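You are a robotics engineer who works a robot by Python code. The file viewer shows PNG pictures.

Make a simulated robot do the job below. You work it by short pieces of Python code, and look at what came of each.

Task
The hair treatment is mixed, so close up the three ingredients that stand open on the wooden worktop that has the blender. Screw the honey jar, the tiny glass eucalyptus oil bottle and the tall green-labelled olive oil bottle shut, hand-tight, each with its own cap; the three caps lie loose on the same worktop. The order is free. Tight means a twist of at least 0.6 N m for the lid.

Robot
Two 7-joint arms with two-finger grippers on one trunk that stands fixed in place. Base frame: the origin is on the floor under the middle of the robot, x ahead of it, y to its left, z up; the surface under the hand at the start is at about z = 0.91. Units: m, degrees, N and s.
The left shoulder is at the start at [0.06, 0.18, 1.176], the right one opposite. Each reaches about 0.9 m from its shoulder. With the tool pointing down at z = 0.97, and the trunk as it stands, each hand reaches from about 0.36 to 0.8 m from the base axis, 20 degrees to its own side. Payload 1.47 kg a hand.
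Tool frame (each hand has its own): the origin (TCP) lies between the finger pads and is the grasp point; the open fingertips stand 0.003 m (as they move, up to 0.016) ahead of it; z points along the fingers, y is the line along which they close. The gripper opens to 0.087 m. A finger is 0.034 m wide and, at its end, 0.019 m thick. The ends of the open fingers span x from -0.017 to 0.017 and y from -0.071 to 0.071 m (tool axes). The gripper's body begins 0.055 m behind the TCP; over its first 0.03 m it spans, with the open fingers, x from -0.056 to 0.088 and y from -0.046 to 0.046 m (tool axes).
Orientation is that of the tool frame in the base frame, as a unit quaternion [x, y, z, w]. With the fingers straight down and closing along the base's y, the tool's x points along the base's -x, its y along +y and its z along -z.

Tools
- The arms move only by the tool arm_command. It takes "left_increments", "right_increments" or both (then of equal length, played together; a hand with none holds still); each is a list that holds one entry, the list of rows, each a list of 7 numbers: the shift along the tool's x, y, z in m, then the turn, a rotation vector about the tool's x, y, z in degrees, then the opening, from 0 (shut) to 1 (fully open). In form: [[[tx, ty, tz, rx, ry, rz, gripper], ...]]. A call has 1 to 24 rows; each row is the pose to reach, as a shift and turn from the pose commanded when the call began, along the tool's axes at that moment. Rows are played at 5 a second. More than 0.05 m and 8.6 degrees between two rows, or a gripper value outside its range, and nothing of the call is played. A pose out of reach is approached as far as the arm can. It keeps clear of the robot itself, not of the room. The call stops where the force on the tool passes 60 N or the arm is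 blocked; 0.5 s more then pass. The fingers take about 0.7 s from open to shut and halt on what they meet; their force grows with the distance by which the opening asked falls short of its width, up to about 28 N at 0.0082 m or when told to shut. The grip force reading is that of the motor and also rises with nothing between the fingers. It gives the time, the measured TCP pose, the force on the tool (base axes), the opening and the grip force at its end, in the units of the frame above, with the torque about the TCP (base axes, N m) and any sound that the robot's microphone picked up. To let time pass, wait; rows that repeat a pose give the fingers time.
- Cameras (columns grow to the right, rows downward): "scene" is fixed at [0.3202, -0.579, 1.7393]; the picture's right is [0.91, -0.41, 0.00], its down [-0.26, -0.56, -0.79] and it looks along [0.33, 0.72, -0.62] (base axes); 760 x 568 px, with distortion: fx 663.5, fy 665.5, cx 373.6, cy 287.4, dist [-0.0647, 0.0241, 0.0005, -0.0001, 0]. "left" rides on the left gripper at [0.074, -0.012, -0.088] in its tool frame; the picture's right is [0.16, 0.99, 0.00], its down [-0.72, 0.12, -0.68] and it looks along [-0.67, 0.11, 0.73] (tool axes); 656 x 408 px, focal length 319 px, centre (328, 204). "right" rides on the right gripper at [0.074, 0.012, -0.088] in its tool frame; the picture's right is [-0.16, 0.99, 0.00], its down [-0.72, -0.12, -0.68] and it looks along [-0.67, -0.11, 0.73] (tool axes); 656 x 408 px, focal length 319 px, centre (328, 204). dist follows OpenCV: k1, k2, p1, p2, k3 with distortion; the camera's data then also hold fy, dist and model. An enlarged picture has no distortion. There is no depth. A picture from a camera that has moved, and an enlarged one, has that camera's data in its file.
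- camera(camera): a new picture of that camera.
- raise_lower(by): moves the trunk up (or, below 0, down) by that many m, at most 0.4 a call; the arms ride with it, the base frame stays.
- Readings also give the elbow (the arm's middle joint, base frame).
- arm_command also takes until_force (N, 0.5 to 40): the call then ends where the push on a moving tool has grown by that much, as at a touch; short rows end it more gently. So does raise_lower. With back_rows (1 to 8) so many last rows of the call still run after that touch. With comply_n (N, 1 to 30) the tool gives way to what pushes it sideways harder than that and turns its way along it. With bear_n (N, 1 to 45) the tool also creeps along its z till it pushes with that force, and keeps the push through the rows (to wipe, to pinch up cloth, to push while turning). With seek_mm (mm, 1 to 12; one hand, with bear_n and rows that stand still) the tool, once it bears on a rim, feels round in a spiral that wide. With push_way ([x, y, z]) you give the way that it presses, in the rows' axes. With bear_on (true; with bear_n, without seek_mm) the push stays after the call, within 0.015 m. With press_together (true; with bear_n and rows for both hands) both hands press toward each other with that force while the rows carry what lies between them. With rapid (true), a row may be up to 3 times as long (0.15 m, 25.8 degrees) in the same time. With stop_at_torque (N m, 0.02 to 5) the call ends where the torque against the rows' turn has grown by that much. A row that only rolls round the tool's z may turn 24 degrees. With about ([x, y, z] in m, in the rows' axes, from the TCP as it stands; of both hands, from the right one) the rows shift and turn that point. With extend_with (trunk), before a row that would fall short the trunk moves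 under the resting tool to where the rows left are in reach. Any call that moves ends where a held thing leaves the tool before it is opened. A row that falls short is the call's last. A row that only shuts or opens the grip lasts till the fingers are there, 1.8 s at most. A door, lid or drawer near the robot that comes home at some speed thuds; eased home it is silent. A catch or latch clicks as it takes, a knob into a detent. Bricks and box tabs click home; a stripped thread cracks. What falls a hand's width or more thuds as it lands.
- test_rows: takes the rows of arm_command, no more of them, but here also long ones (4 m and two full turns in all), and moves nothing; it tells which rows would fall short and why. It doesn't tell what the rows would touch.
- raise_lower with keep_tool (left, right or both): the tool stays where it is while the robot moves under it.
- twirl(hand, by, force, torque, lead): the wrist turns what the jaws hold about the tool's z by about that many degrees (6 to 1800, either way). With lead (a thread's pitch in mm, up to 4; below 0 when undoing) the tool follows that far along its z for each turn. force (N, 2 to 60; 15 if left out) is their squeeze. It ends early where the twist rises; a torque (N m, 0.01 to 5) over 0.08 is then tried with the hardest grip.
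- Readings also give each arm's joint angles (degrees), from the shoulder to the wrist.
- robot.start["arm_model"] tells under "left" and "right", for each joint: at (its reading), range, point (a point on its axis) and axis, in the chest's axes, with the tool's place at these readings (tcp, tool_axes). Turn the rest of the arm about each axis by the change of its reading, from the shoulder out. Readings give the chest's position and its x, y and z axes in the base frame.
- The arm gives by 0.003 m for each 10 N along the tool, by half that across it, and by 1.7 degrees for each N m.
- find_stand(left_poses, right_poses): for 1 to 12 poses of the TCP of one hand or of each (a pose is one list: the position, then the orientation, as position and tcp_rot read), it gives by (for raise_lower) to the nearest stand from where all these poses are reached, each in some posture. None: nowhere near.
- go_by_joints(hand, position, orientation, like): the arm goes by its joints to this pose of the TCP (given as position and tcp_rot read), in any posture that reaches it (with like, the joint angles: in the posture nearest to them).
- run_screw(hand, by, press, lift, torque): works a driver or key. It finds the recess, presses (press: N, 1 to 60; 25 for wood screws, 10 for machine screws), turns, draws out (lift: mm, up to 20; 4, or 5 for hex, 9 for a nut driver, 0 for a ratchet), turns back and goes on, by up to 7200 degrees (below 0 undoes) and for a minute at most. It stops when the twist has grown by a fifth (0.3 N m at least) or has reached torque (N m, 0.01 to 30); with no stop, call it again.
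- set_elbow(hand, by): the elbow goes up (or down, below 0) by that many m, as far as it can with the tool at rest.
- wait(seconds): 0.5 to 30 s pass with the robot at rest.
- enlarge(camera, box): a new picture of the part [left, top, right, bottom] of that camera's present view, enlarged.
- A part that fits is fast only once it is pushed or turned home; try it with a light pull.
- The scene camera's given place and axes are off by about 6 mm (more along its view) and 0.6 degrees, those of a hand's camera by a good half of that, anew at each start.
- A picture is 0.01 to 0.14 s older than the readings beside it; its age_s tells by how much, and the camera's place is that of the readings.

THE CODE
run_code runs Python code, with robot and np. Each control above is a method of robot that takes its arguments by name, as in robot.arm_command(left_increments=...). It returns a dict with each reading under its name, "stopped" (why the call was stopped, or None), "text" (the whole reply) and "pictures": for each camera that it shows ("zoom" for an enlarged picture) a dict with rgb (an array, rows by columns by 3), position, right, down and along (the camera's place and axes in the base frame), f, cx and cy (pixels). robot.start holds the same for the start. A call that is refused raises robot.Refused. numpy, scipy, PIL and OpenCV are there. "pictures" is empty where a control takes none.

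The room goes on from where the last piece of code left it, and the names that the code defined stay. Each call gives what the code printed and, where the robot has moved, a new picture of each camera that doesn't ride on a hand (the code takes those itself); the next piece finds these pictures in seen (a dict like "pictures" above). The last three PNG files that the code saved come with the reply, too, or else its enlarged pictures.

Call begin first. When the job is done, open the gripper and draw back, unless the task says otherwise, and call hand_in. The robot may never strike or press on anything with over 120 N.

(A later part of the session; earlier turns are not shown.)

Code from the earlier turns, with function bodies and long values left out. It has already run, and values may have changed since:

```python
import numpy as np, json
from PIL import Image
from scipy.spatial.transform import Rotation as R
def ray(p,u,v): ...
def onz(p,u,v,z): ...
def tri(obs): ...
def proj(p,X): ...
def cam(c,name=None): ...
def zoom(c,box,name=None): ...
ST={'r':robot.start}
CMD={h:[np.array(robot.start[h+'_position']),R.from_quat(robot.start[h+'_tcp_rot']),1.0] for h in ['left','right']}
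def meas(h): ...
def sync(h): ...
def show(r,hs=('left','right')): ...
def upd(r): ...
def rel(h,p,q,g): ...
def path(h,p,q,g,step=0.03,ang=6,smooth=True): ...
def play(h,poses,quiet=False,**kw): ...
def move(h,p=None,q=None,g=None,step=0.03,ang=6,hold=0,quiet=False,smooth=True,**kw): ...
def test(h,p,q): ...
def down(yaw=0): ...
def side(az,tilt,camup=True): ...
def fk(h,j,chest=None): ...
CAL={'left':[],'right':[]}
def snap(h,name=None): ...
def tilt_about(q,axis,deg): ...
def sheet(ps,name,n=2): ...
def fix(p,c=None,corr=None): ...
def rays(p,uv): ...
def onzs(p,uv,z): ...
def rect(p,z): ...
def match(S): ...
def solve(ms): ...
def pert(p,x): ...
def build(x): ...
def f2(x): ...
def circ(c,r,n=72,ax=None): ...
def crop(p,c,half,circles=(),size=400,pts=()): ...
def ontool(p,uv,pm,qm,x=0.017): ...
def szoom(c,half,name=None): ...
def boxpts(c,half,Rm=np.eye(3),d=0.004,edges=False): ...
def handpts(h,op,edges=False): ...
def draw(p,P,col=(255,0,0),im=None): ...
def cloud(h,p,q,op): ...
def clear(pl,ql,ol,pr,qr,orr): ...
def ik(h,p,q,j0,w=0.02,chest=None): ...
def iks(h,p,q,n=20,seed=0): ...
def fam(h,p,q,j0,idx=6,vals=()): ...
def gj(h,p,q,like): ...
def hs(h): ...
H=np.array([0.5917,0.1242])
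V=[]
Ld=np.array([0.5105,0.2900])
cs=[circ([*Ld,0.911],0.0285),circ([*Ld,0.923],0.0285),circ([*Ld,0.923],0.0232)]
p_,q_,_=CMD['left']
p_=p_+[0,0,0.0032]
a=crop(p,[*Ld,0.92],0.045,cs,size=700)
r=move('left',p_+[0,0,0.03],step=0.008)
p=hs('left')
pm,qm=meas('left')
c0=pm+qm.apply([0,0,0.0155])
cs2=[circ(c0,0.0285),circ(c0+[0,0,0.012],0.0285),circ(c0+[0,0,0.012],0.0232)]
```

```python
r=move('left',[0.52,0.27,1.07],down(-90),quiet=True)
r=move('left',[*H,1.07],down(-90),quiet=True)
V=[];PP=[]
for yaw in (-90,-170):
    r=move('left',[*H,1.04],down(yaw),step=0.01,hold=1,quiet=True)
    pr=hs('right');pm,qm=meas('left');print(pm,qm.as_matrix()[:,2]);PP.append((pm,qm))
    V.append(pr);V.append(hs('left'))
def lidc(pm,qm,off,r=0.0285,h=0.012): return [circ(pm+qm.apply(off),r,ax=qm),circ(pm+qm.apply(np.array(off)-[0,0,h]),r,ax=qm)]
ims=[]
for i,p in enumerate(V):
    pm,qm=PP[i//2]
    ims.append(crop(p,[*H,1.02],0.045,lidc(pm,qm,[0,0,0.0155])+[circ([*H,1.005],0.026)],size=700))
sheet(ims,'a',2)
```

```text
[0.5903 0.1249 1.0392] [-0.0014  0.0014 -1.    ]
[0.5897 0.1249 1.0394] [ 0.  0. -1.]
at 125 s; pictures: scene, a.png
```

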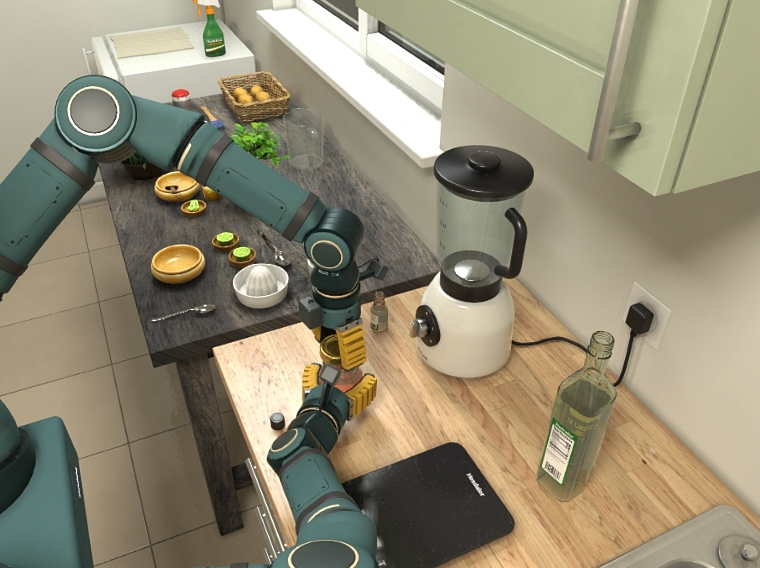

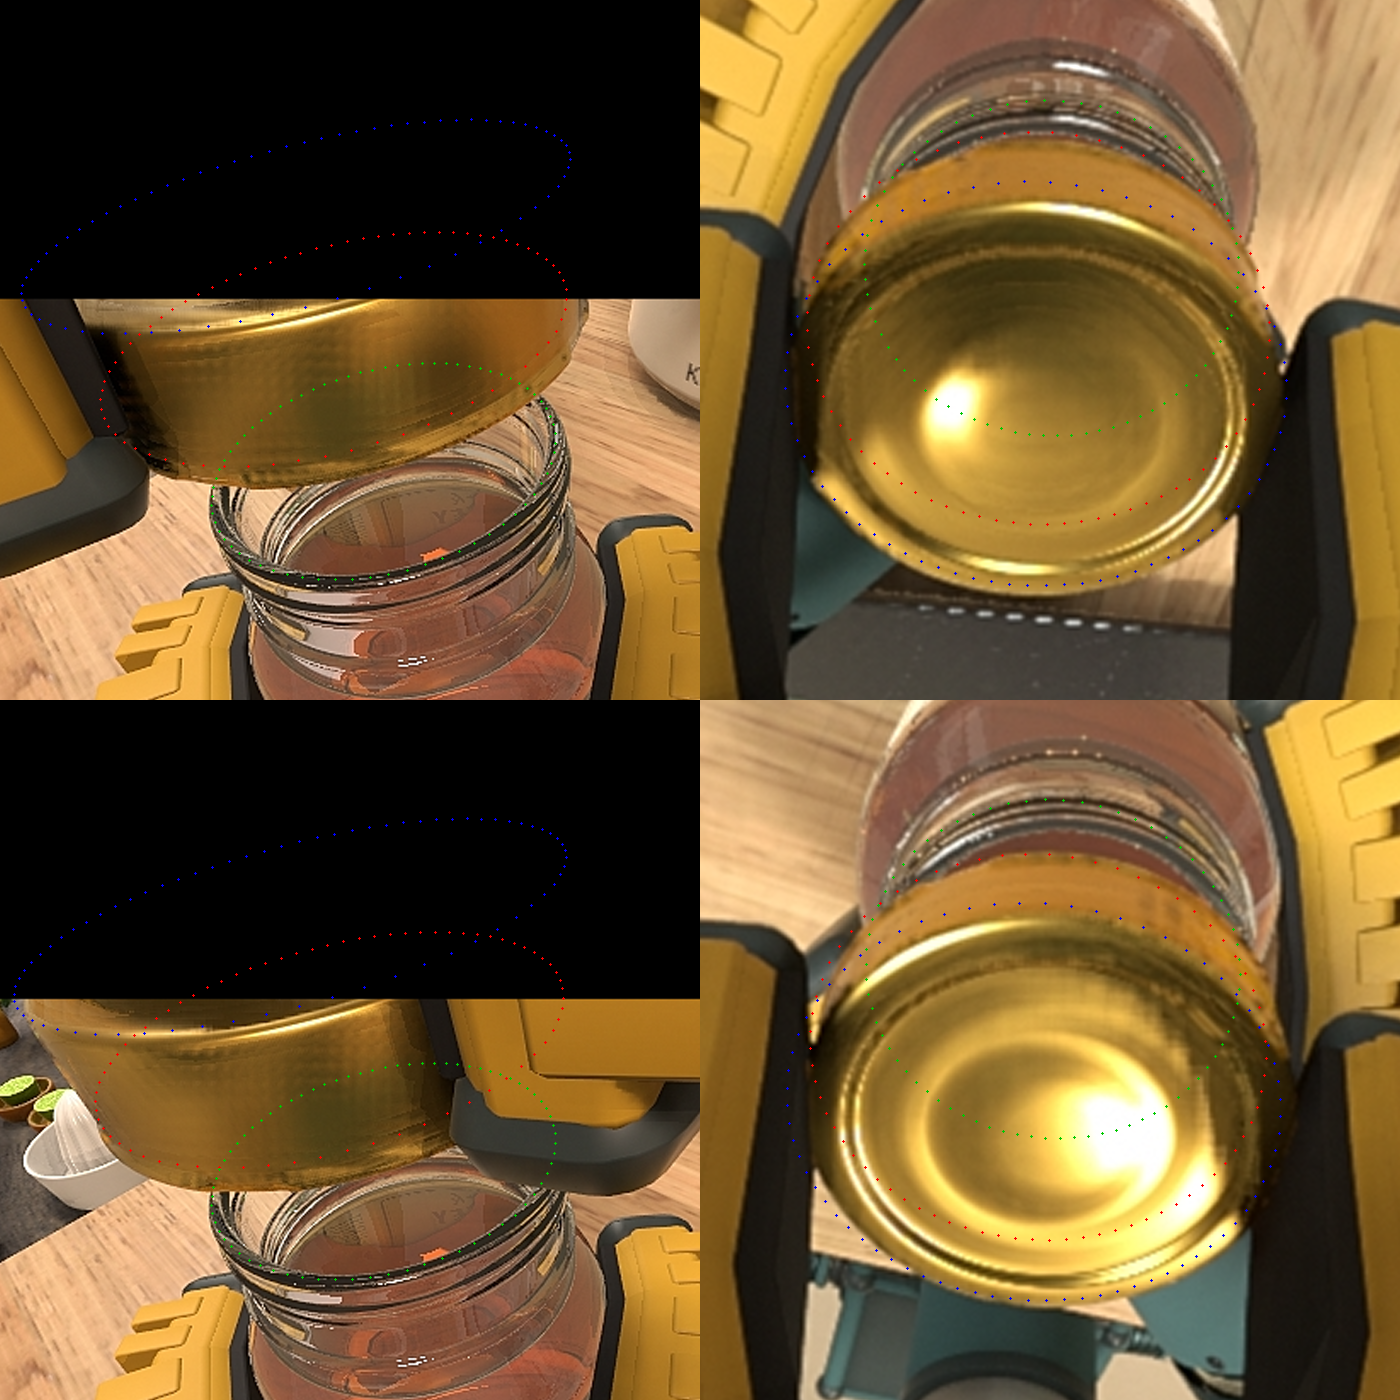

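```python
CT={}
for h in ('left','right'):
    ts=[];rs=[]
    for p in CAL[h]:
        pm,qm=p['tcp'];f=fix(p)
        ts.append(qm.inv().apply(f['position']-pm));rs.append((qm.inv()*R.from_matrix(np.stack([f['right'],f['down'],f['along']],1))).as_quat())
    print(np.array(ts));CT[h]=(np.mean(ts,0),R.from_quat(rs).mean());print(CT[h][0],np.std(ts,0),np.degrees((CT[h][1].inv()*R.from_quat(rs)).magnitude()))
def intool(p):
    t,r=CT[p['hand']];q=dict(p);q['position']=t;q['right'],q['down'],q['along']=r.as_matrix().T;return q
pt=intool(V[3])
fp=handpts('left',0.051,True)['fing']
a=crop(pt,[0,0,0.005],0.05,[circ([0,0,0.0165],0.0285),circ([0,0,0.003],0.0285),circ([0,0,0.003],0.0232),fp],size=900)
Image.fromarray(a).save('a.png')
for i in range(4):
    r=robot.wait(seconds=0.5);print(r['left_position'],r['right_position'],cam('left')['position'])
```

```text
[[ 0.0679 -0.0068 -0.0843]
 [ 0.0677 -0.0068 -0.0836]
 [ 0.0676 -0.0064 -0.0841]
 [ 0.0673 -0.0061 -0.0849]
 [ 0.0669 -0.0065 -0.0831]
 [ 0.0666 -0.006  -0.0846]
 [ 0.0672 -0.0069 -0.085 ]]
[ 0.0673 -0.0065 -0.0842] [0.0005 0.0003 0.0006] [0.1029 0.1593 0.1084 0.0629 0.0571 0.1192 0.0911]
[[ 0.0763  0.0141 -0.087 ]
 [ 0.0773  0.0146 -0.0875]
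 [ 0.0778  0.0118 -0.0877]
 [ 0.0777  0.0142 -0.0888]
 [ 0.0763  0.0136 -0.0896]
 [ 0.0768  0.0136 -0.0874]]
[ 0.077   0.0136 -0.088 ] [0.0006 0.0009 0.0009] [0.0968 0.2061 0.1983 0.0928 0.0945 0.1146]
[0.5897, 0.1249, 1.0395] [0.5914, 0.1236, 0.9606] [0.6616 0.1478 1.1278]
[0.5897, 0.1249, 1.0395] [0.5914, 0.1236, 0.9606] [0.6616 0.1478 1.1277]
[0.5897, 0.1249, 1.0395] [0.5914, 0.1236, 0.9606] [0.6616 0.1478 1.1277]
[0.5897, 0.1249, 1.0395] [0.5914, 0.1236, 0.9606] [0.6616 0.1478 1.1277]
at 127 s; pictures: scene, a.png
```

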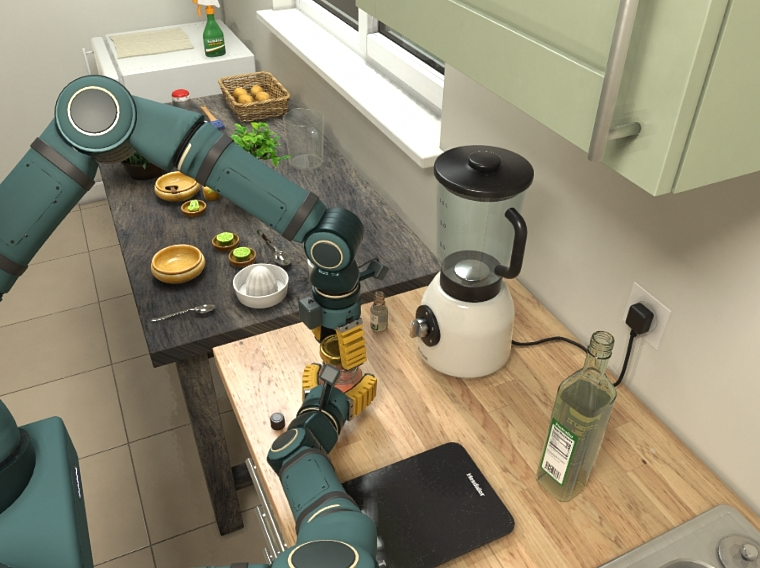

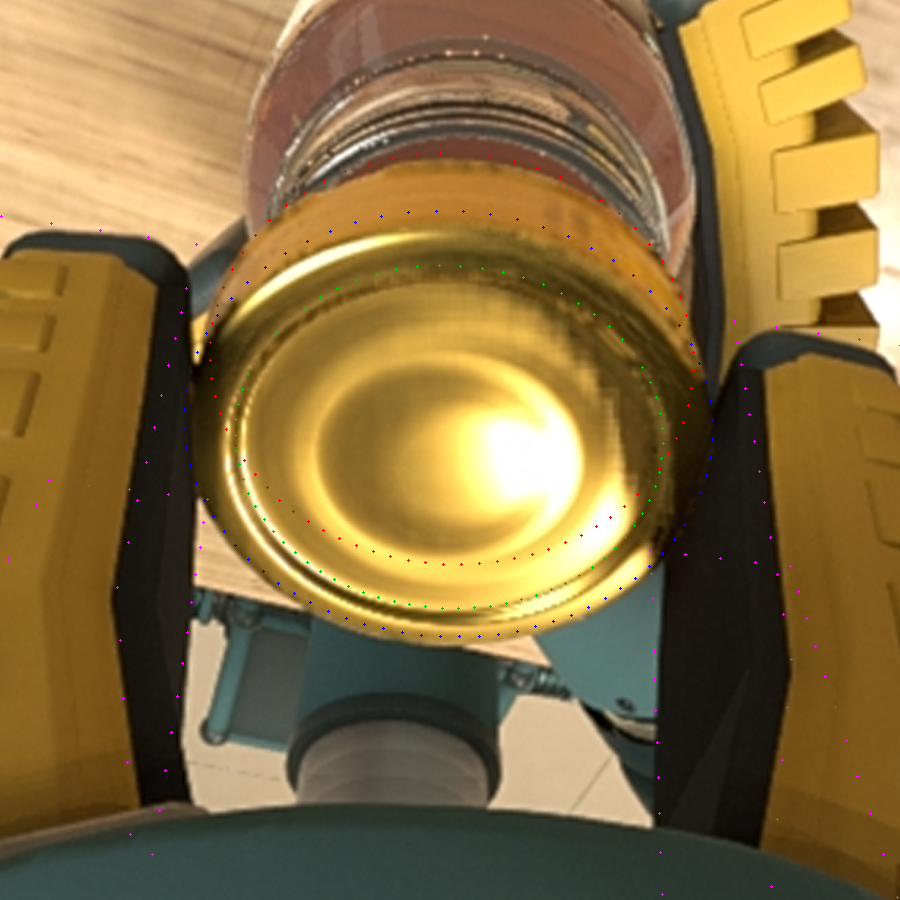

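```python
def ctcp(p):
    t,r=CT[p['hand']];q=R.from_matrix(np.stack([p['right'],p['down'],p['along']],1))*r.inv()
    return p['position']-q.apply(t),q
for p in V: print(p['hand'],p['tcp'][0],ctcp(p)[0])
for p in CAL['left']+CAL['right']: print(p['hand'],p['tcp'][0],ctcp(fix(p))[0])
OFF=np.array([-0.0012,0,0.0165])
r=move('left',[*H,1.04],down(-85),quiet=True)
r=move('left',[H[0]+0.001,H[1]+0.0012,1.028],down(-85),step=0.005,hold=1,quiet=True)
pl=hs('left');pr=hs('right');pm,qm=ctcp(pl);print('cmd',CMD['left'][0],'read',pl['tcp'][0],'cam',pm,'lid',pm+qm.apply(OFF),H)
cs=lidc(pm,qm,OFF,h=0.0135)+[circ([*H,1.005],0.026)]
sheet([crop(pl,[*H,1.01],0.045,cs,size=700),crop(pr,[*H,1.0],0.045,cs,size=700)],'a',2)
```

```text
right [0.5914 0.1236 0.9606] [0.5923 0.1239 0.9597]
left [0.5903 0.1248 1.0393] [0.5903 0.124  1.038 ]
right [0.5914 0.1236 0.9606] [0.5922 0.1239 0.9597]
left [0.5897 0.1249 1.0395] [0.5906 0.1233 1.0389]
left [0.5205 0.2011 1.2017] [0.52   0.2007 1.2018]
left [0.551  0.1823 1.1301] [0.5505 0.1827 1.1294]
left [0.5508 0.2019 1.1305] [0.5512 0.2022 1.1303]
left [0.5394 0.1716 1.2001] [0.5397 0.172  1.2006]
left [0.5594 0.1809 1.1107] [0.5599 0.1809 1.1096]
left [0.5603 0.0815 1.1298] [0.5605 0.0823 1.1302]
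left [0.5505 0.0805 1.1292] [0.5508 0.0809 1.1301]
right [ 0.5206 -0.0303  1.2008] [ 0.5204 -0.0296  1.1998]
right [0.5508 0.0019 1.1307] [0.5504 0.0014 1.1303]
right [0.5492 0.0223 1.1304] [0.5495 0.0205 1.1299]
right [0.5007 0.0212 1.1206] [0.5001 0.0217 1.1214]
right [0.5193 0.0017 1.1999] [0.5205 0.0018 1.2011]
right [0.5498 0.0012 1.1303] [0.55   0.0009 1.1299]
cmd [0.5927 0.1254 1.028 ] read [0.5912 0.1261 1.0272] cam [0.5924 0.1264 1.0264] lid [0.5925 0.1251 1.0099] [0.5917 0.1242]
at 133 s; pictures: scene, a.png
```

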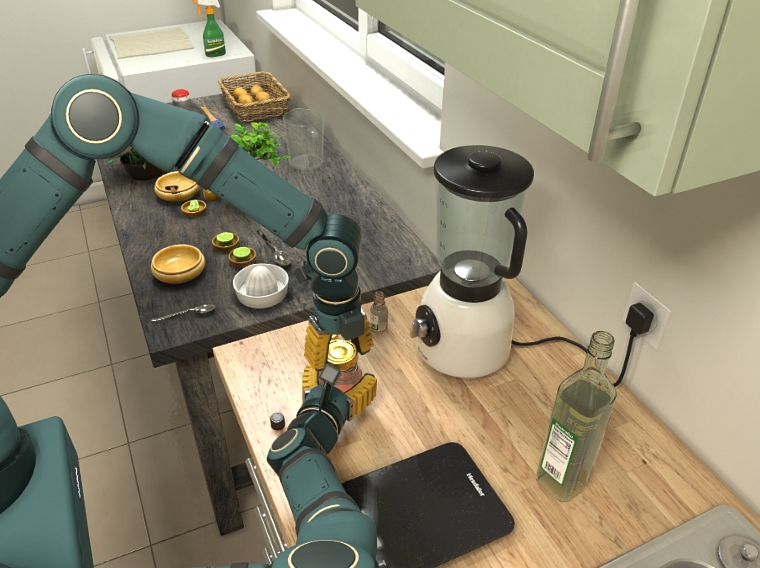

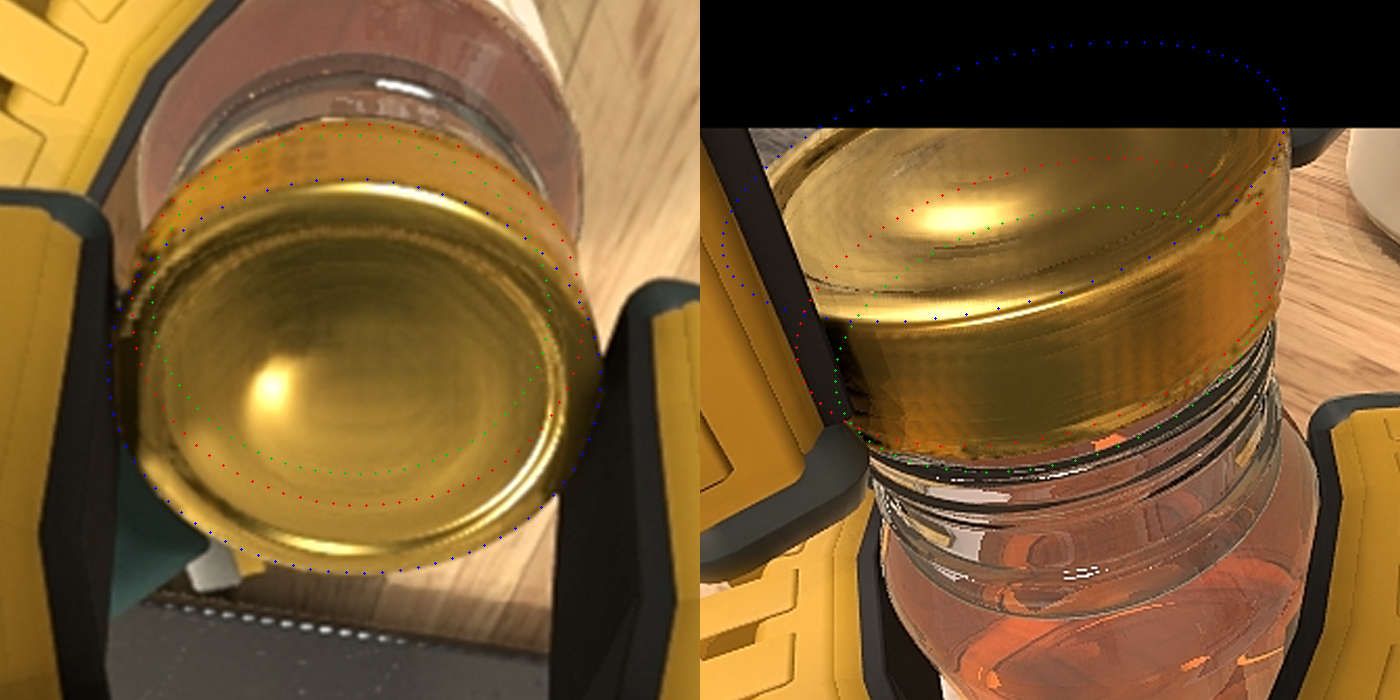

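```python
p_=CMD['left'][0]+[-0.0009,-0.0003,0]
r=move('left',p_,hold=1,quiet=True)
r=move('left',[p_[0],p_[1],1.003],step=0.0015,until_force=4)
def look(zc=1.0,half=0.045,mouth=None,off=None,rr=0.0285,hh=0.0135,name='a'):
    pl=hs('left');pr=hs('right');pm,qm=ctcp(pl);off=OFF if off is None else off
    show(ST['r']);print('cmd',CMD['left'][0],'cam',pm,'cap bottom',pm+qm.apply(off))
    cs=lidc(pm,qm,off,r=rr,h=hh)+([mouth] if mouth is not None else [])
    c=np.array([pm[0],pm[1],zc])
    ps=szoom(c,half*1.2)
    sheet([crop(pl,c+[0,0,0.005],half,cs,size=600),crop(pr,c,half,cs,size=600),crop(ps,c,half,cs,size=600)],name,3)
    return pl,pr,ps
_=look()
```

```text
!! stopped in row 12 (left hand): the force on the tool changed by as much as was asked; the commanded pose now lies on the row's line, as far along as the tool got err 0.0126 0.4
t 136.1 stopped stopped in row 12 (left hand): the force on the tool changed by as much as was asked; the commanded pose now lies on the row's line, as far along as the tool got
  left [0.5911 0.1256 1.0156] z [ 0.006 -0.003 -1.   ] x [-0.083  0.997 -0.003] F [0.4, -0.7, 1.3] T [0.01, -0.06, -0.02] op 0.0508 g 27.6 
     j [-1.5, 44.4, 7.4, 93.6, -33.6, 49.9, -54.5] el [0.3423, 0.2473, 1.4034]
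t 137.1 stopped None
  left [0.5911 0.1255 1.0156] z [ 0.006 -0.003 -1.   ] x [-0.083  0.997 -0.003] F [0.1, 0.1, 0.1] T [0.03, -0.05, -0.02] op 0.0508 g 27.5 
     j [-1.5, 44.4, 7.4, 93.6, -33.6, 49.9, -54.5] el [0.3423, 0.2473, 1.4034]
  right [0.591  0.1238 0.9607] z [ 0.632  0.755 -0.177] x [0.115 0.134 0.984] F [0.4, -0.6, -0.2] T [0.05, -0.02, 0.01] op 0.0679 g 22.3 
     j [23.9, 80.7, 41.5, 107.4, -33.0, -36.8, 125.8] el [0.4037, -0.3065, 1.1596]
cmd [0.5911 0.1256 1.0156] cam [0.592  0.1249 1.0158] cap bottom [0.5921 0.1236 0.9993]
at 137 s; pictures: scene, a.png
```

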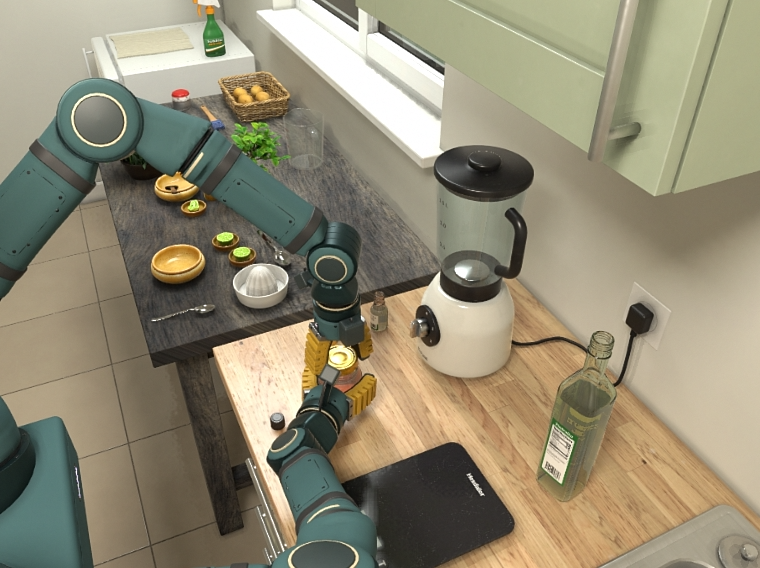

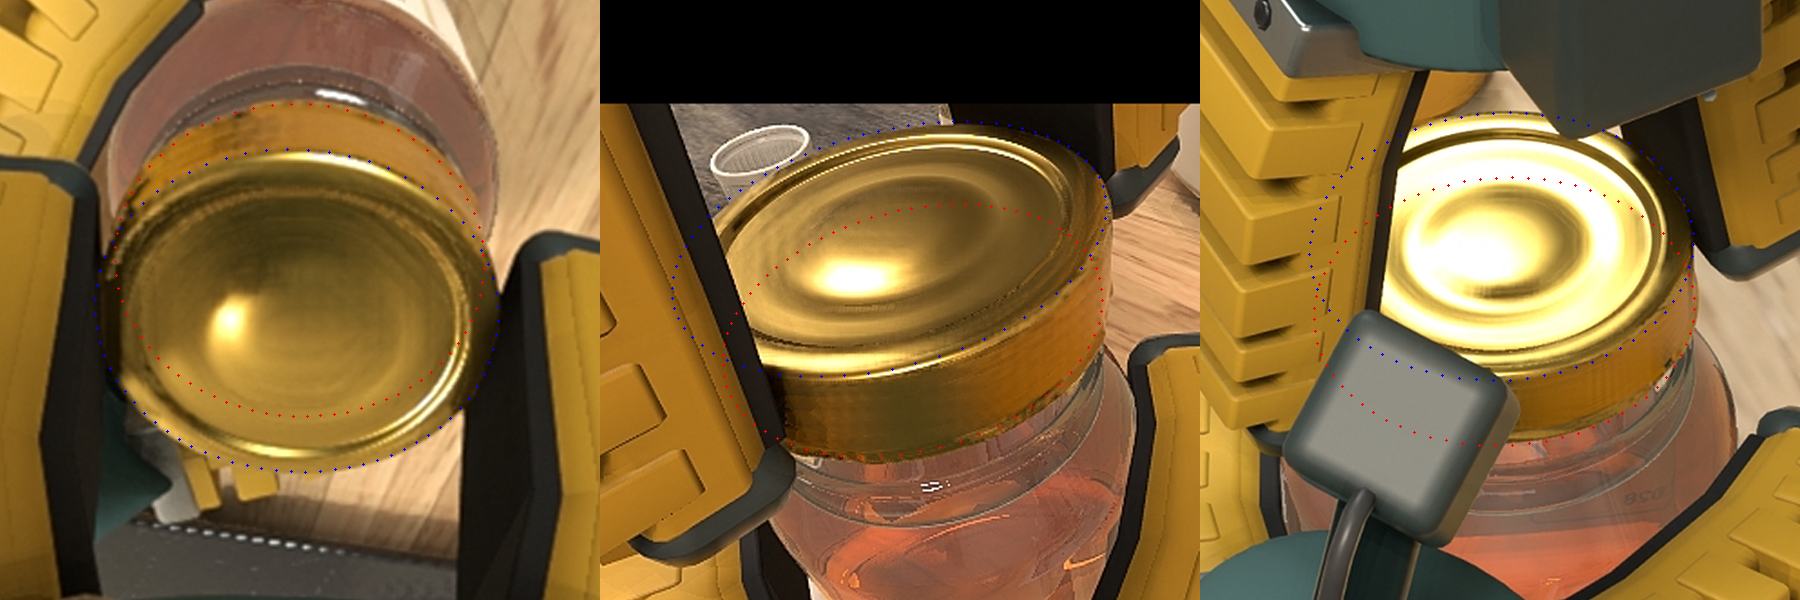

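```python
def yawof(q):
    x=q.as_matrix()[:,0];return (np.degrees(np.arctan2(x[1],x[0]))-180+270)%360-270
def stroke(deg,step=6,bear=6,tq=0.3,about=None,g=None,hold=0):
    g=CMD['left'][2] if g is None else g
    n=int(np.ceil(abs(deg)/step));rows=[[0,0,0,0,0,deg*(i+1)/n,g] for i in range(n)];rows+=[rows[-1]]*hold
    kw={}
    if bear: kw['bear_n']=bear
    if tq: kw['stop_at_torque']=tq
    if about is not None: kw['about']=[float(v) for v in about]
    y0=yawof(meas('left')[1])
    r=upd(robot.arm_command(left_increments=[rows],**kw));sync('left');CMD['left'][2]=g
    print('turned',round(y0-yawof(meas('left')[1]),1),'yaw',round(yawof(meas('left')[1]),1));show(r)
    extra=[l for l in r['text'].split('\n') if not l.startswith(('left_','right_','time','chest','trunk'))];print(extra)
    return r
r=stroke(88,about=[-0.0012,0,0])
_=look()
```

```text
turned 87.3 yaw -172.5
t 140.5 stopped None
  left [0.5928 0.1232 1.0144] z [ 0.002 -0.002 -1.   ] x [0.992 0.13  0.002] F [-1.6, -0.7, 4.4] T [-0.03, 0.0, 0.08] op 0.0519 g 29.6 
     j [10.7, 47.2, 25.2, 93.3, -47.6, 56.2, -132.9] el [0.3493, 0.2907, 1.373]
  right [0.5909 0.1238 0.9605] z [ 0.631  0.756 -0.176] x [0.115 0.133 0.984] F [1.0, 0.6, -0.1] T [0.14, -0.01, -0.06] op 0.0687 g 22.4 
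     j [23.9, 80.8, 41.5, 107.4, -32.9, -36.9, 125.8] el [0.4037, -0.3065, 1.1596]
["left joints allow a turn about the tool's z of: [50.0, -360.0]"]
t 141.5 stopped None
  left [0.5928 0.1232 1.0144] z [ 0.002 -0.004 -1.   ] x [0.992 0.128 0.002] F [-0.9, -0.6, 4.4] T [0.03, -0.02, 0.0] op 0.0519 g 28.9 
     j [10.7, 47.2, 25.2, 93.3, -47.6, 56.2, -132.9] el [0.3493, 0.2907, 1.373]
  right [0.5908 0.1238 0.9605] z [ 0.631  0.756 -0.176] x [0.115 0.133 0.984] F [0.5, 0.0, -0.8] T [0.1, 0.03, -0.04] op 0.0687 g 22.9 
     j [23.9, 80.8, 41.5, 107.3, -32.9, -36.9, 125.8] el [0.406, -0.3068, 1.1584]
cmd [0.5928 0.1232 1.0144] cam [0.5922 0.1255 1.0143] cap bottom [0.591  0.1253 0.9978]
at 142 s; pictures: scene, a.png
```

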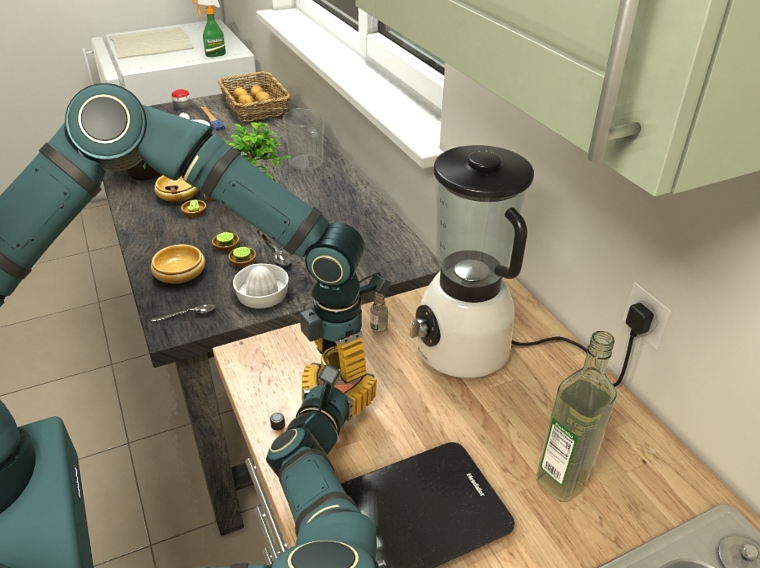

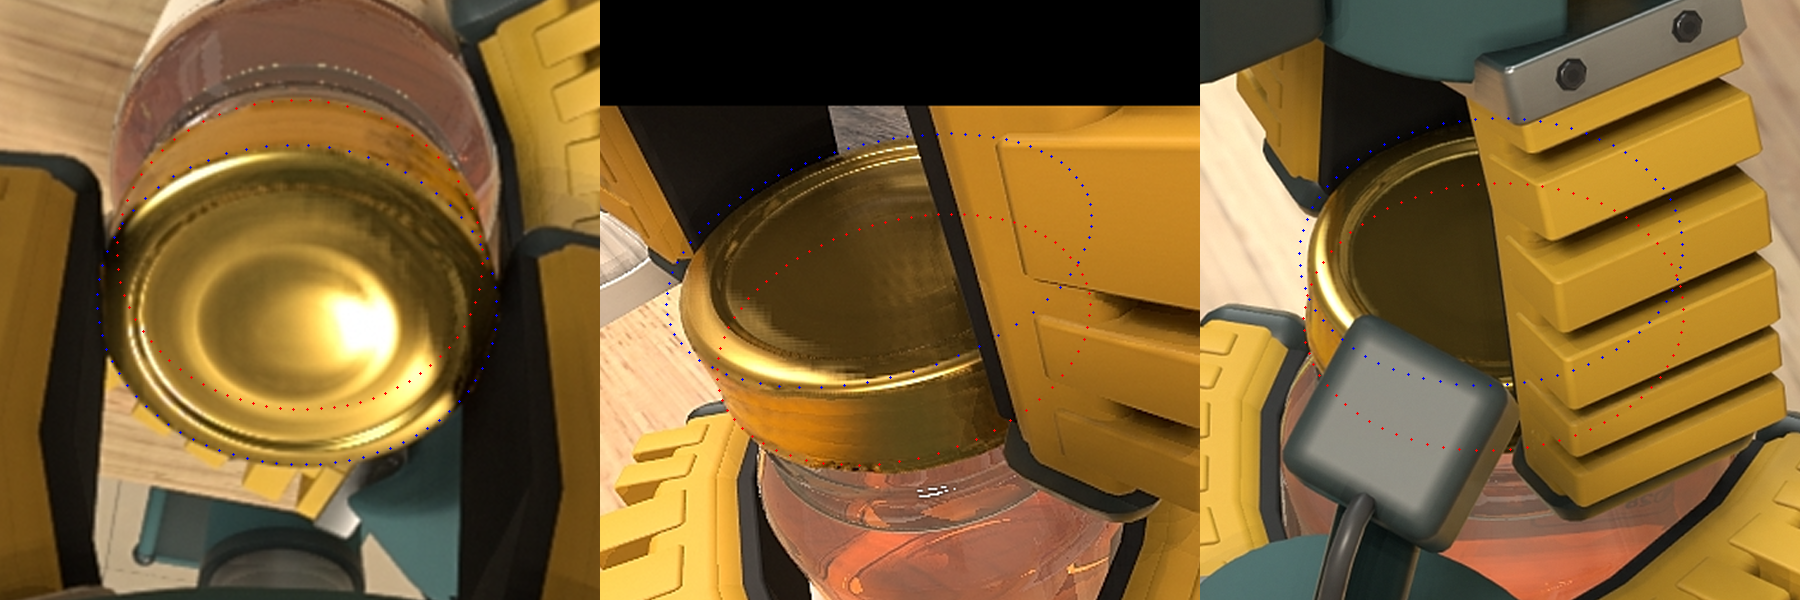

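```python
def regrip(xy,zz,yaw,gopen,gs,step=12):
    p_,q_,_=CMD['left']
    play('left',[(p_,q_,gopen)]*3,quiet=True)
    y0=yawof(q_);tgt=np.array([xy[0],xy[1],zz]);n=max(1,int(np.ceil(abs(yaw-y0)/8)))
    move('left',tgt,down(yaw),g=gopen,ang=8,hold=1,quiet=True)
    return play('left',[(tgt,down(yaw),g) for g in gs])
CMD['left'][0]=np.array([0.5925,0.1243,1.0144])
r=regrip(H,1.0135,-85,0.70,(0.62,0.55,0.4,0.4))
r=stroke(88)
_=look()
```

```text
t 147.8 stopped None
  left [0.5922 0.124  1.0111] z [ 0.  0. -1.] x [-0.083  0.997  0.   ] F [0.0, 0.9, 0.5] T [-0.01, 0.02, 0.0] op 0.0545 g 27.3 
     j [-2.0, 44.9, 6.7, 93.4, -33.1, 49.6, -54.9] el [0.3428, 0.2441, 1.3991]
turned 87.9 yaw -173.1
t 151.2 stopped None
  left [0.5909 0.1229 1.0093] z [ 0.002  0.002 -1.   ] x [0.993 0.12  0.002] F [-1.2, 0.7, 6.8] T [0.01, 0.06, 0.07] op 0.0557 g 27.0 
     j [10.2, 47.5, 24.4, 93.5, -47.8, 55.7, -133.0] el [0.3507, 0.2882, 1.3707]
  right [0.5908 0.1238 0.9605] z [ 0.633  0.754 -0.177] x [0.116 0.134 0.984] F [1.2, -0.9, -0.7] T [0.11, 0.01, -0.06] op 0.068 g 22.8 
     j [23.9, 80.8, 41.5, 107.3, -32.8, -36.8, 125.8] el [0.4035, -0.3068, 1.1611]
["left joints allow a turn about the tool's z of: [50.0, -360.0]"]
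t 152.2 stopped None
  left [0.5909 0.1229 1.0092] z [ 0.002  0.002 -1.   ] x [0.993 0.12  0.002] F [-1.8, -0.3, 6.3] T [0.0, 0.07, 0.06] op 0.0557 g 27.3 
     j [10.2, 47.6, 24.4, 93.4, -47.8, 55.7, -133.1] el [0.3507, 0.2882, 1.3707]
  right [0.5909 0.1238 0.9605] z [ 0.633  0.754 -0.177] x [0.116 0.134 0.984] F [1.1, 0.1, 0.3] T [0.09, 0.04, -0.06] op 0.068 g 22.5 
     j [23.9, 80.8, 41.5, 107.3, -32.8, -36.8, 125.8] el [0.4035, -0.3068, 1.1611]
cmd [0.5909 0.1229 1.0093] cam [0.5902 0.1243 1.0088] cap bottom [0.589  0.1242 0.9923]
at 152 s; pictures: scene, a.png
```

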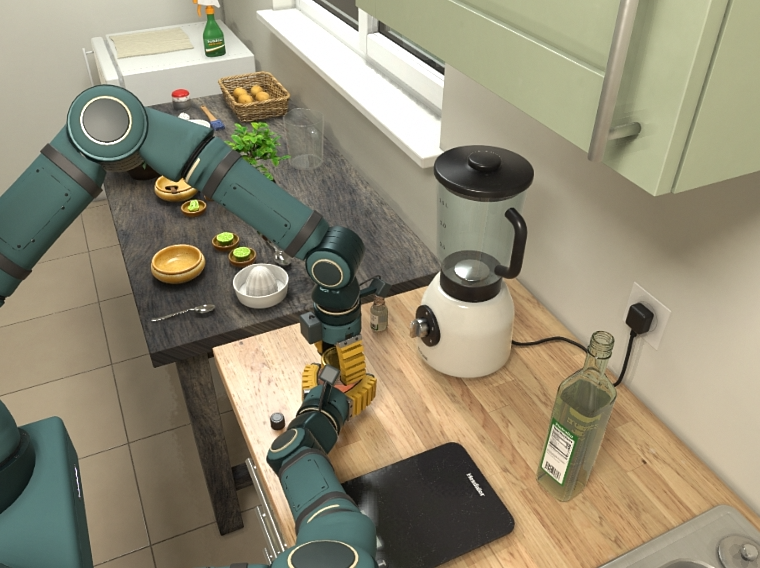

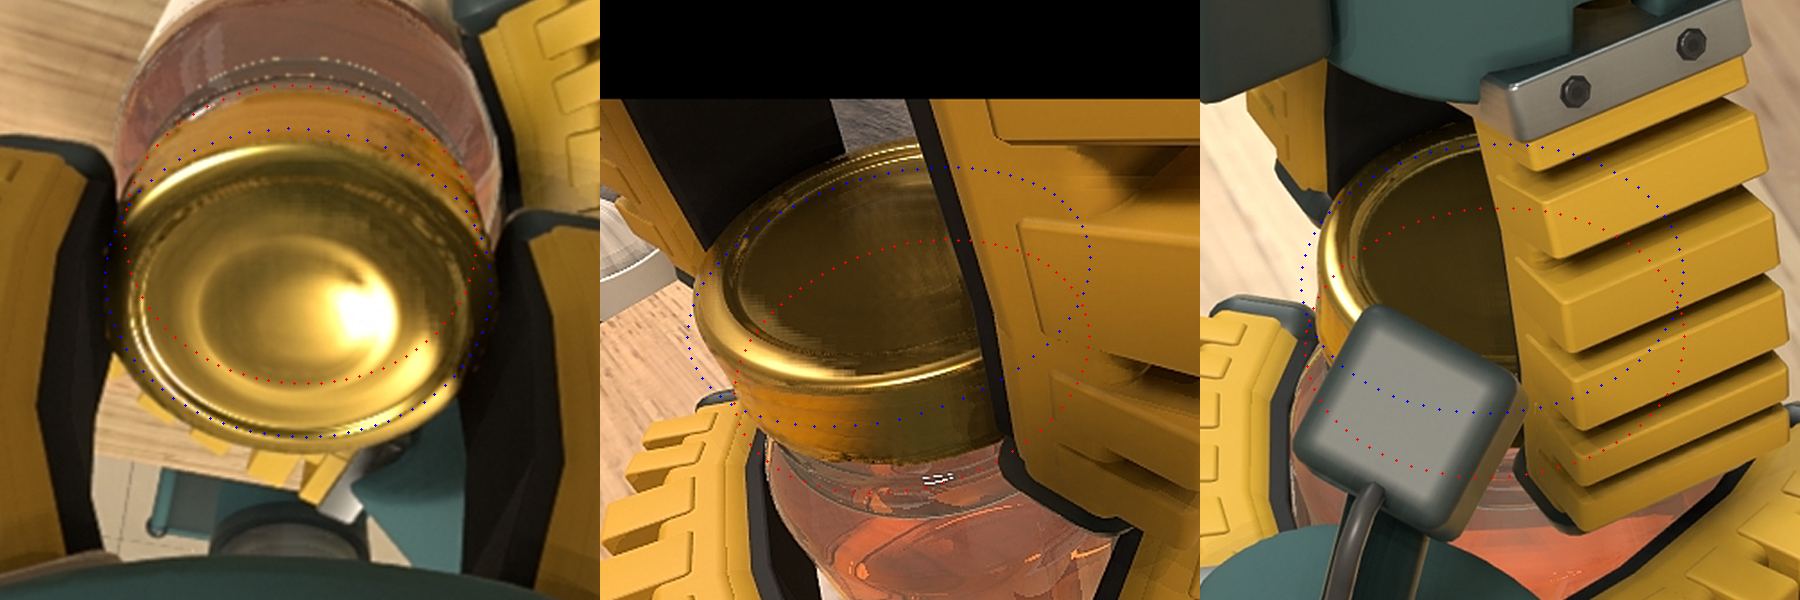

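```python
def resync(h):
    p=hs(h);pc,qc=ctcp(p);pm,qm=meas(h)
    CMD[h][0]=(pc+pm)/2;CMD[h][1]=R.concatenate([qc,qm]).mean();return p
def regrip(xy,zz,yaw,gopen,gs):
    p_,q_,_=CMD['left']
    play('left',[(p_,q_,gopen)]*3,quiet=True)
    resync('left')
    tgt=np.array([xy[0],xy[1],zz])
    move('left',tgt,down(yaw),g=gopen,ang=8,hold=1,quiet=True)
    return play('left',[(tgt,down(yaw),g) for g in gs])
for k in range(3):
    r=regrip(H,1.0105,-85,0.70,(0.62,0.55,0.4,0.4))
    r=stroke(88,step=5,tq=0.3)
    if r['stopped']: break
OFF=np.array([0,0,0.013])
_=look()
```

```text
t 159.3 stopped None
  left [0.591  0.1226 1.0096] z [ 0.001 -0.001 -1.   ] x [-0.086  0.996 -0.001] F [-0.4, -0.2, 0.1] T [0.01, 0.0, 0.03] op 0.0546 g 27.8 
     j [-2.3, 45.0, 6.0, 93.5, -32.7, 49.1, -55.0] el [0.3411, 0.2425, 1.3987]
turned 75.2 yaw -160.3
t 163.2 stopped stopped in row 17 (left hand): the torque grew by the amount asked; the commanded pose is now the measured one
  left [0.5914 0.1225 1.0073] z [ 0.  0. -1.] x [0.941 0.337 0.   ] F [0.0, 2.0, 0.4] T [0.02, 0.04, -0.23] op 0.0553 g 26.9 
     j [8.4, 47.1, 21.6, 93.4, -45.6, 54.5, -121.7] el [0.348, 0.2824, 1.3748]
  right [0.5913 0.123  0.9596] z [ 0.632  0.755 -0.177] x [0.115 0.134 0.984] F [-0.8, -1.8, -0.2] T [-0.03, -0.08, 0.2] op 0.068 g 22.1 
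     j [23.9, 80.7, 41.4, 107.5, -32.7, -37.0, 125.7] el [0.4035, -0.3068, 1.1611]
["left joints allow a turn about the tool's z of: [60.0, -360.0]", 'stopped in row 17 (left hand): the torque grew by the amount asked; the commanded pose is now the measured one']
t 164.2 stopped None
  left [0.5915 0.1225 1.0073] z [ 0.  0. -1.] x [0.941 0.339 0.   ] F [0.2, 1.8, 0.0] T [0.02, 0.02, -0.2] op 0.0553 g 27.4 
     j [8.4, 47.1, 21.6, 93.4, -45.5, 54.5, -121.7] el [0.348, 0.2824, 1.3748]
  right [0.5913 0.123  0.9596] z [ 0.634  0.753 -0.178] x [0.116 0.135 0.984] F [-0.4, -1.1, -0.4] T [0.0, -0.05, 0.22] op 0.068 g 22.2 
     j [23.9, 80.7, 41.4, 107.5, -32.7, -37.0, 125.7] el [0.4035, -0.3068, 1.1611]
cmd [0.5914 0.1225 1.0073] cam [0.5909 0.1244 1.0075] cap bottom [0.5908 0.1244 0.9945]
at 164 s; pictures: scene, a.png
```

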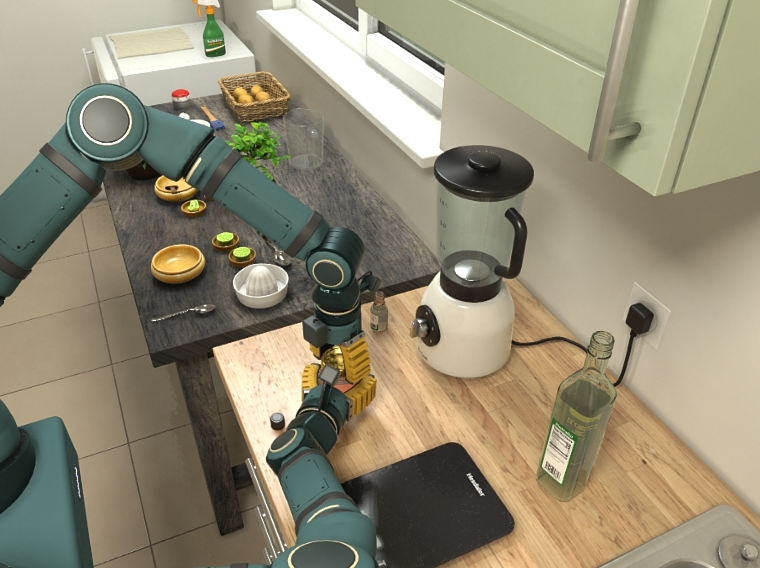

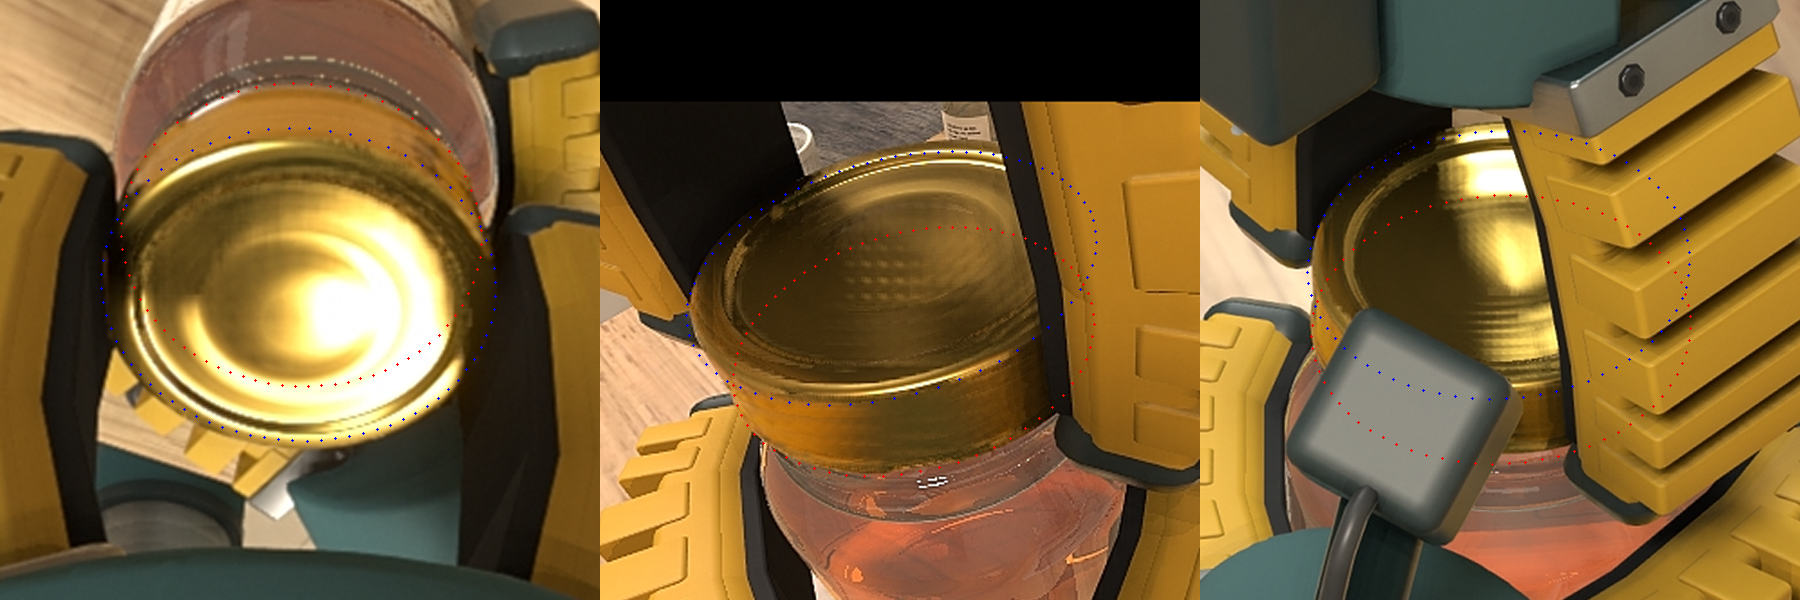

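```python
r=regrip(H+[-0.0003,-0.0003],1.0095,-105,0.70,(0.62,0.55,0.3,0.3))
def tighten(target,step=2.0,nmax=25,dz=0.0):
    log=[]
    for k in range(nmax):
        r=upd(robot.arm_command(left_increments=[[[0,0,dz,0,0,step,CMD['left'][2]]]*3]))
        CMD['left'][1]=CMD['left'][1]*R.from_rotvec([0,0,np.radians(step)]);CMD['left'][0]=CMD['left'][0]+[0,0,-dz]
        tl=r['left_torque'][2];tr=r['right_torque'][2]
        print(k,'yaw',round(yawof(meas('left')[1]),1),'Tl',r['left_torque'],'Tr',r['right_torque'],'F',r['left_wrist_force'],'op',r['left_opening'],r['right_opening'],r['stopped'] or '',[l for l in r['text'].split('\n') if 'sound' in l or 'hear' in l])
        if tl>=target or r['stopped']: break
    return r
pr0=hs('right')
r=tighten(0.8,step=2,nmax=16,dz=0.00005)
pr1=hs('right');pl1=hs('left')
sheet([pr0,pr1],'a')
```

```text
t 169.6 stopped None
  left [0.5911 0.1238 1.0102] z [ 0.002 -0.003 -1.   ] x [ 0.258  0.966 -0.002] F [-1.0, 0.5, 2.1] T [0.01, 0.0, -0.02] op 0.0529 g 28.2 
     j [0.5, 45.2, 10.2, 93.4, -36.1, 50.5, -72.6] el [0.3458, 0.2558, 1.3941]
0 yaw -106.4 Tl [0.03, -0.02, 0.34] Tr [-0.01, 0.01, -0.31] F [-0.3, 1.1, 3.5] op 0.0529 0.0687  []
1 yaw -108.2 Tl [0.0, -0.05, 0.43] Tr [-0.05, 0.01, -0.37] F [-0.2, 1.1, 2.9] op 0.0529 0.0693  []
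2 yaw -110.5 Tl [-0.03, -0.03, 0.43] Tr [-0.08, -0.07, -0.39] F [1.2, 0.3, 3.1] op 0.0529 0.0688  []
3 yaw -112.0 Tl [-0.05, -0.02, 0.5] Tr [-0.13, -0.03, -0.5] F [0.5, 0.0, 2.6] op 0.0529 0.0692  []
4 yaw -114.1 Tl [-0.06, 0.04, 0.59] Tr [-0.07, -0.03, -0.56] F [-0.5, 0.5, 3.3] op 0.0529 0.0686  []
5 yaw -115.8 Tl [0.01, 0.0, 0.68] Tr [-0.09, -0.02, -0.63] F [0.8, 0.0, 3.0] op 0.0529 0.0686  []
6 yaw -117.7 Tl [-0.01, 0.03, 0.63] Tr [-0.06, -0.02, -0.55] F [2.2, 1.2, 3.1] op 0.0529 0.0686  []
7 yaw -120.0 Tl [-0.03, 0.03, 0.6] Tr [-0.08, -0.06, -0.55] F [3.0, -0.3, 4.5] op 0.0529 0.0678  []
8 yaw -122.4 Tl [0.02, 0.02, 0.49] Tr [0.03, -0.04, -0.44] F [3.2, 1.6, 4.5] op 0.0533 0.0673  []
9 yaw -124.1 Tl [-0.03, -0.04, 0.59] Tr [-0.03, -0.03, -0.5] F [3.6, 1.4, 3.8] op 0.0533 0.0663  []
10 yaw -126.1 Tl [-0.04, 0.01, 0.51] Tr [0.02, -0.01, -0.41] F [4.7, 1.9, 2.9] op 0.0533 0.0655  []
11 yaw -128.2 Tl [-0.07, -0.04, 0.49] Tr [0.04, -0.1, -0.43] F [7.0, 2.6, 3.4] op 0.0533 0.063  []
12 yaw -130.2 Tl [-0.01, -0.01, 0.44] Tr [0.03, -0.12, -0.39] F [7.2, 3.2, 2.5] op 0.0533 0.0626  []
13 yaw -131.7 Tl [-0.02, -0.11, 0.67] Tr [0.06, -0.04, -0.6] F [6.6, 4.8, 2.2] op 0.0533 0.0612  []
14 yaw -134.0 Tl [-0.05, -0.07, 0.74] Tr [0.0, -0.08, -0.67] F [6.4, 3.8, 2.4] op 0.0533 0.0615  []
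15 yaw -135.7 Tl [-0.05, -0.06, 0.69] Tr [0.02, -0.03, -0.66] F [5.8, 3.4, 2.9] op 0.0533 0.062  []
at 183 s; pictures: scene, a.png
```

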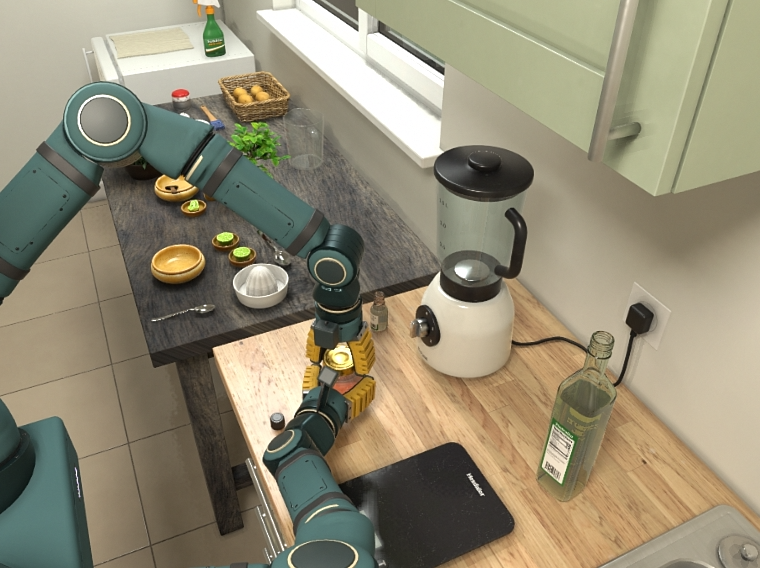

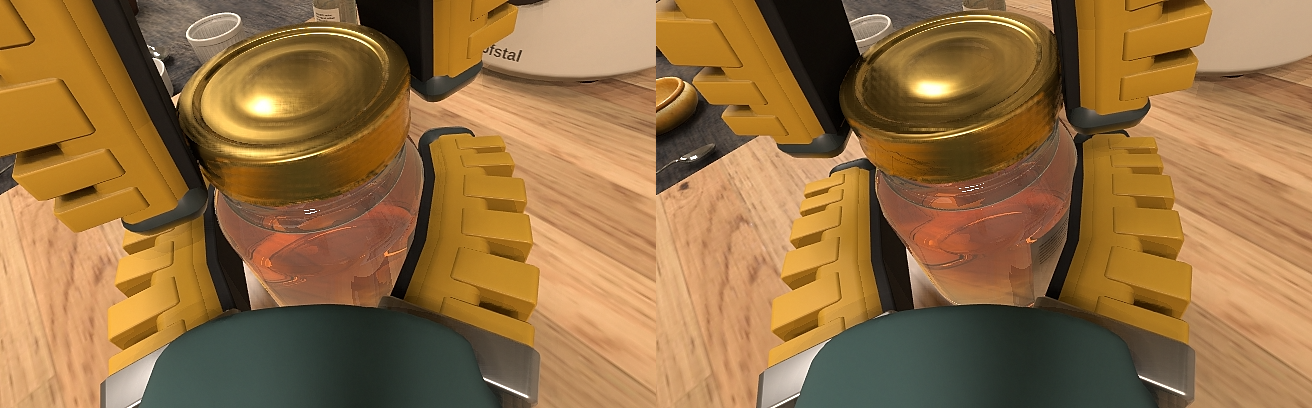

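```python
pl,pr,ps=look()
ps=szoom([*H,0.96],0.075)
cs=[circ([*H,1.008],0.0285),circ([*H,0.914],0.035),circ([*H,0.97],0.035)]
sheet([crop(p,[*H,0.965],0.075,cs,size=600) for p in (pl,pr,ps)],'b',3)
```

```text
t 184.2 stopped None
  left [0.5938 0.1247 1.0109] z [ 0.006  0.002 -1.   ] x [0.716 0.698 0.006] F [7.4, 3.6, 4.3] T [-0.03, -0.02, 0.65] op 0.0533 g 28.8 
     j [4.9, 46.1, 16.5, 93.0, -41.5, 52.8, -100.1] el [0.3468, 0.2712, 1.3863]
  right [0.5905 0.1199 0.9594] z [ 0.649  0.74  -0.176] x [0.119 0.13  0.984] F [-5.9, -6.2, 0.4] T [0.0, -0.05, -0.66] op 0.0616 g 25.3 
     j [23.8, 80.6, 41.1, 108.2, -31.3, -39.1, 124.9] el [0.4024, -0.3076, 1.1642]
cmd [0.5914 0.1239 1.0087] cam [0.594  0.1256 1.0112] cap bottom [0.594  0.1257 0.9982]
at 184 s; pictures: scene, a.png, b.png
```

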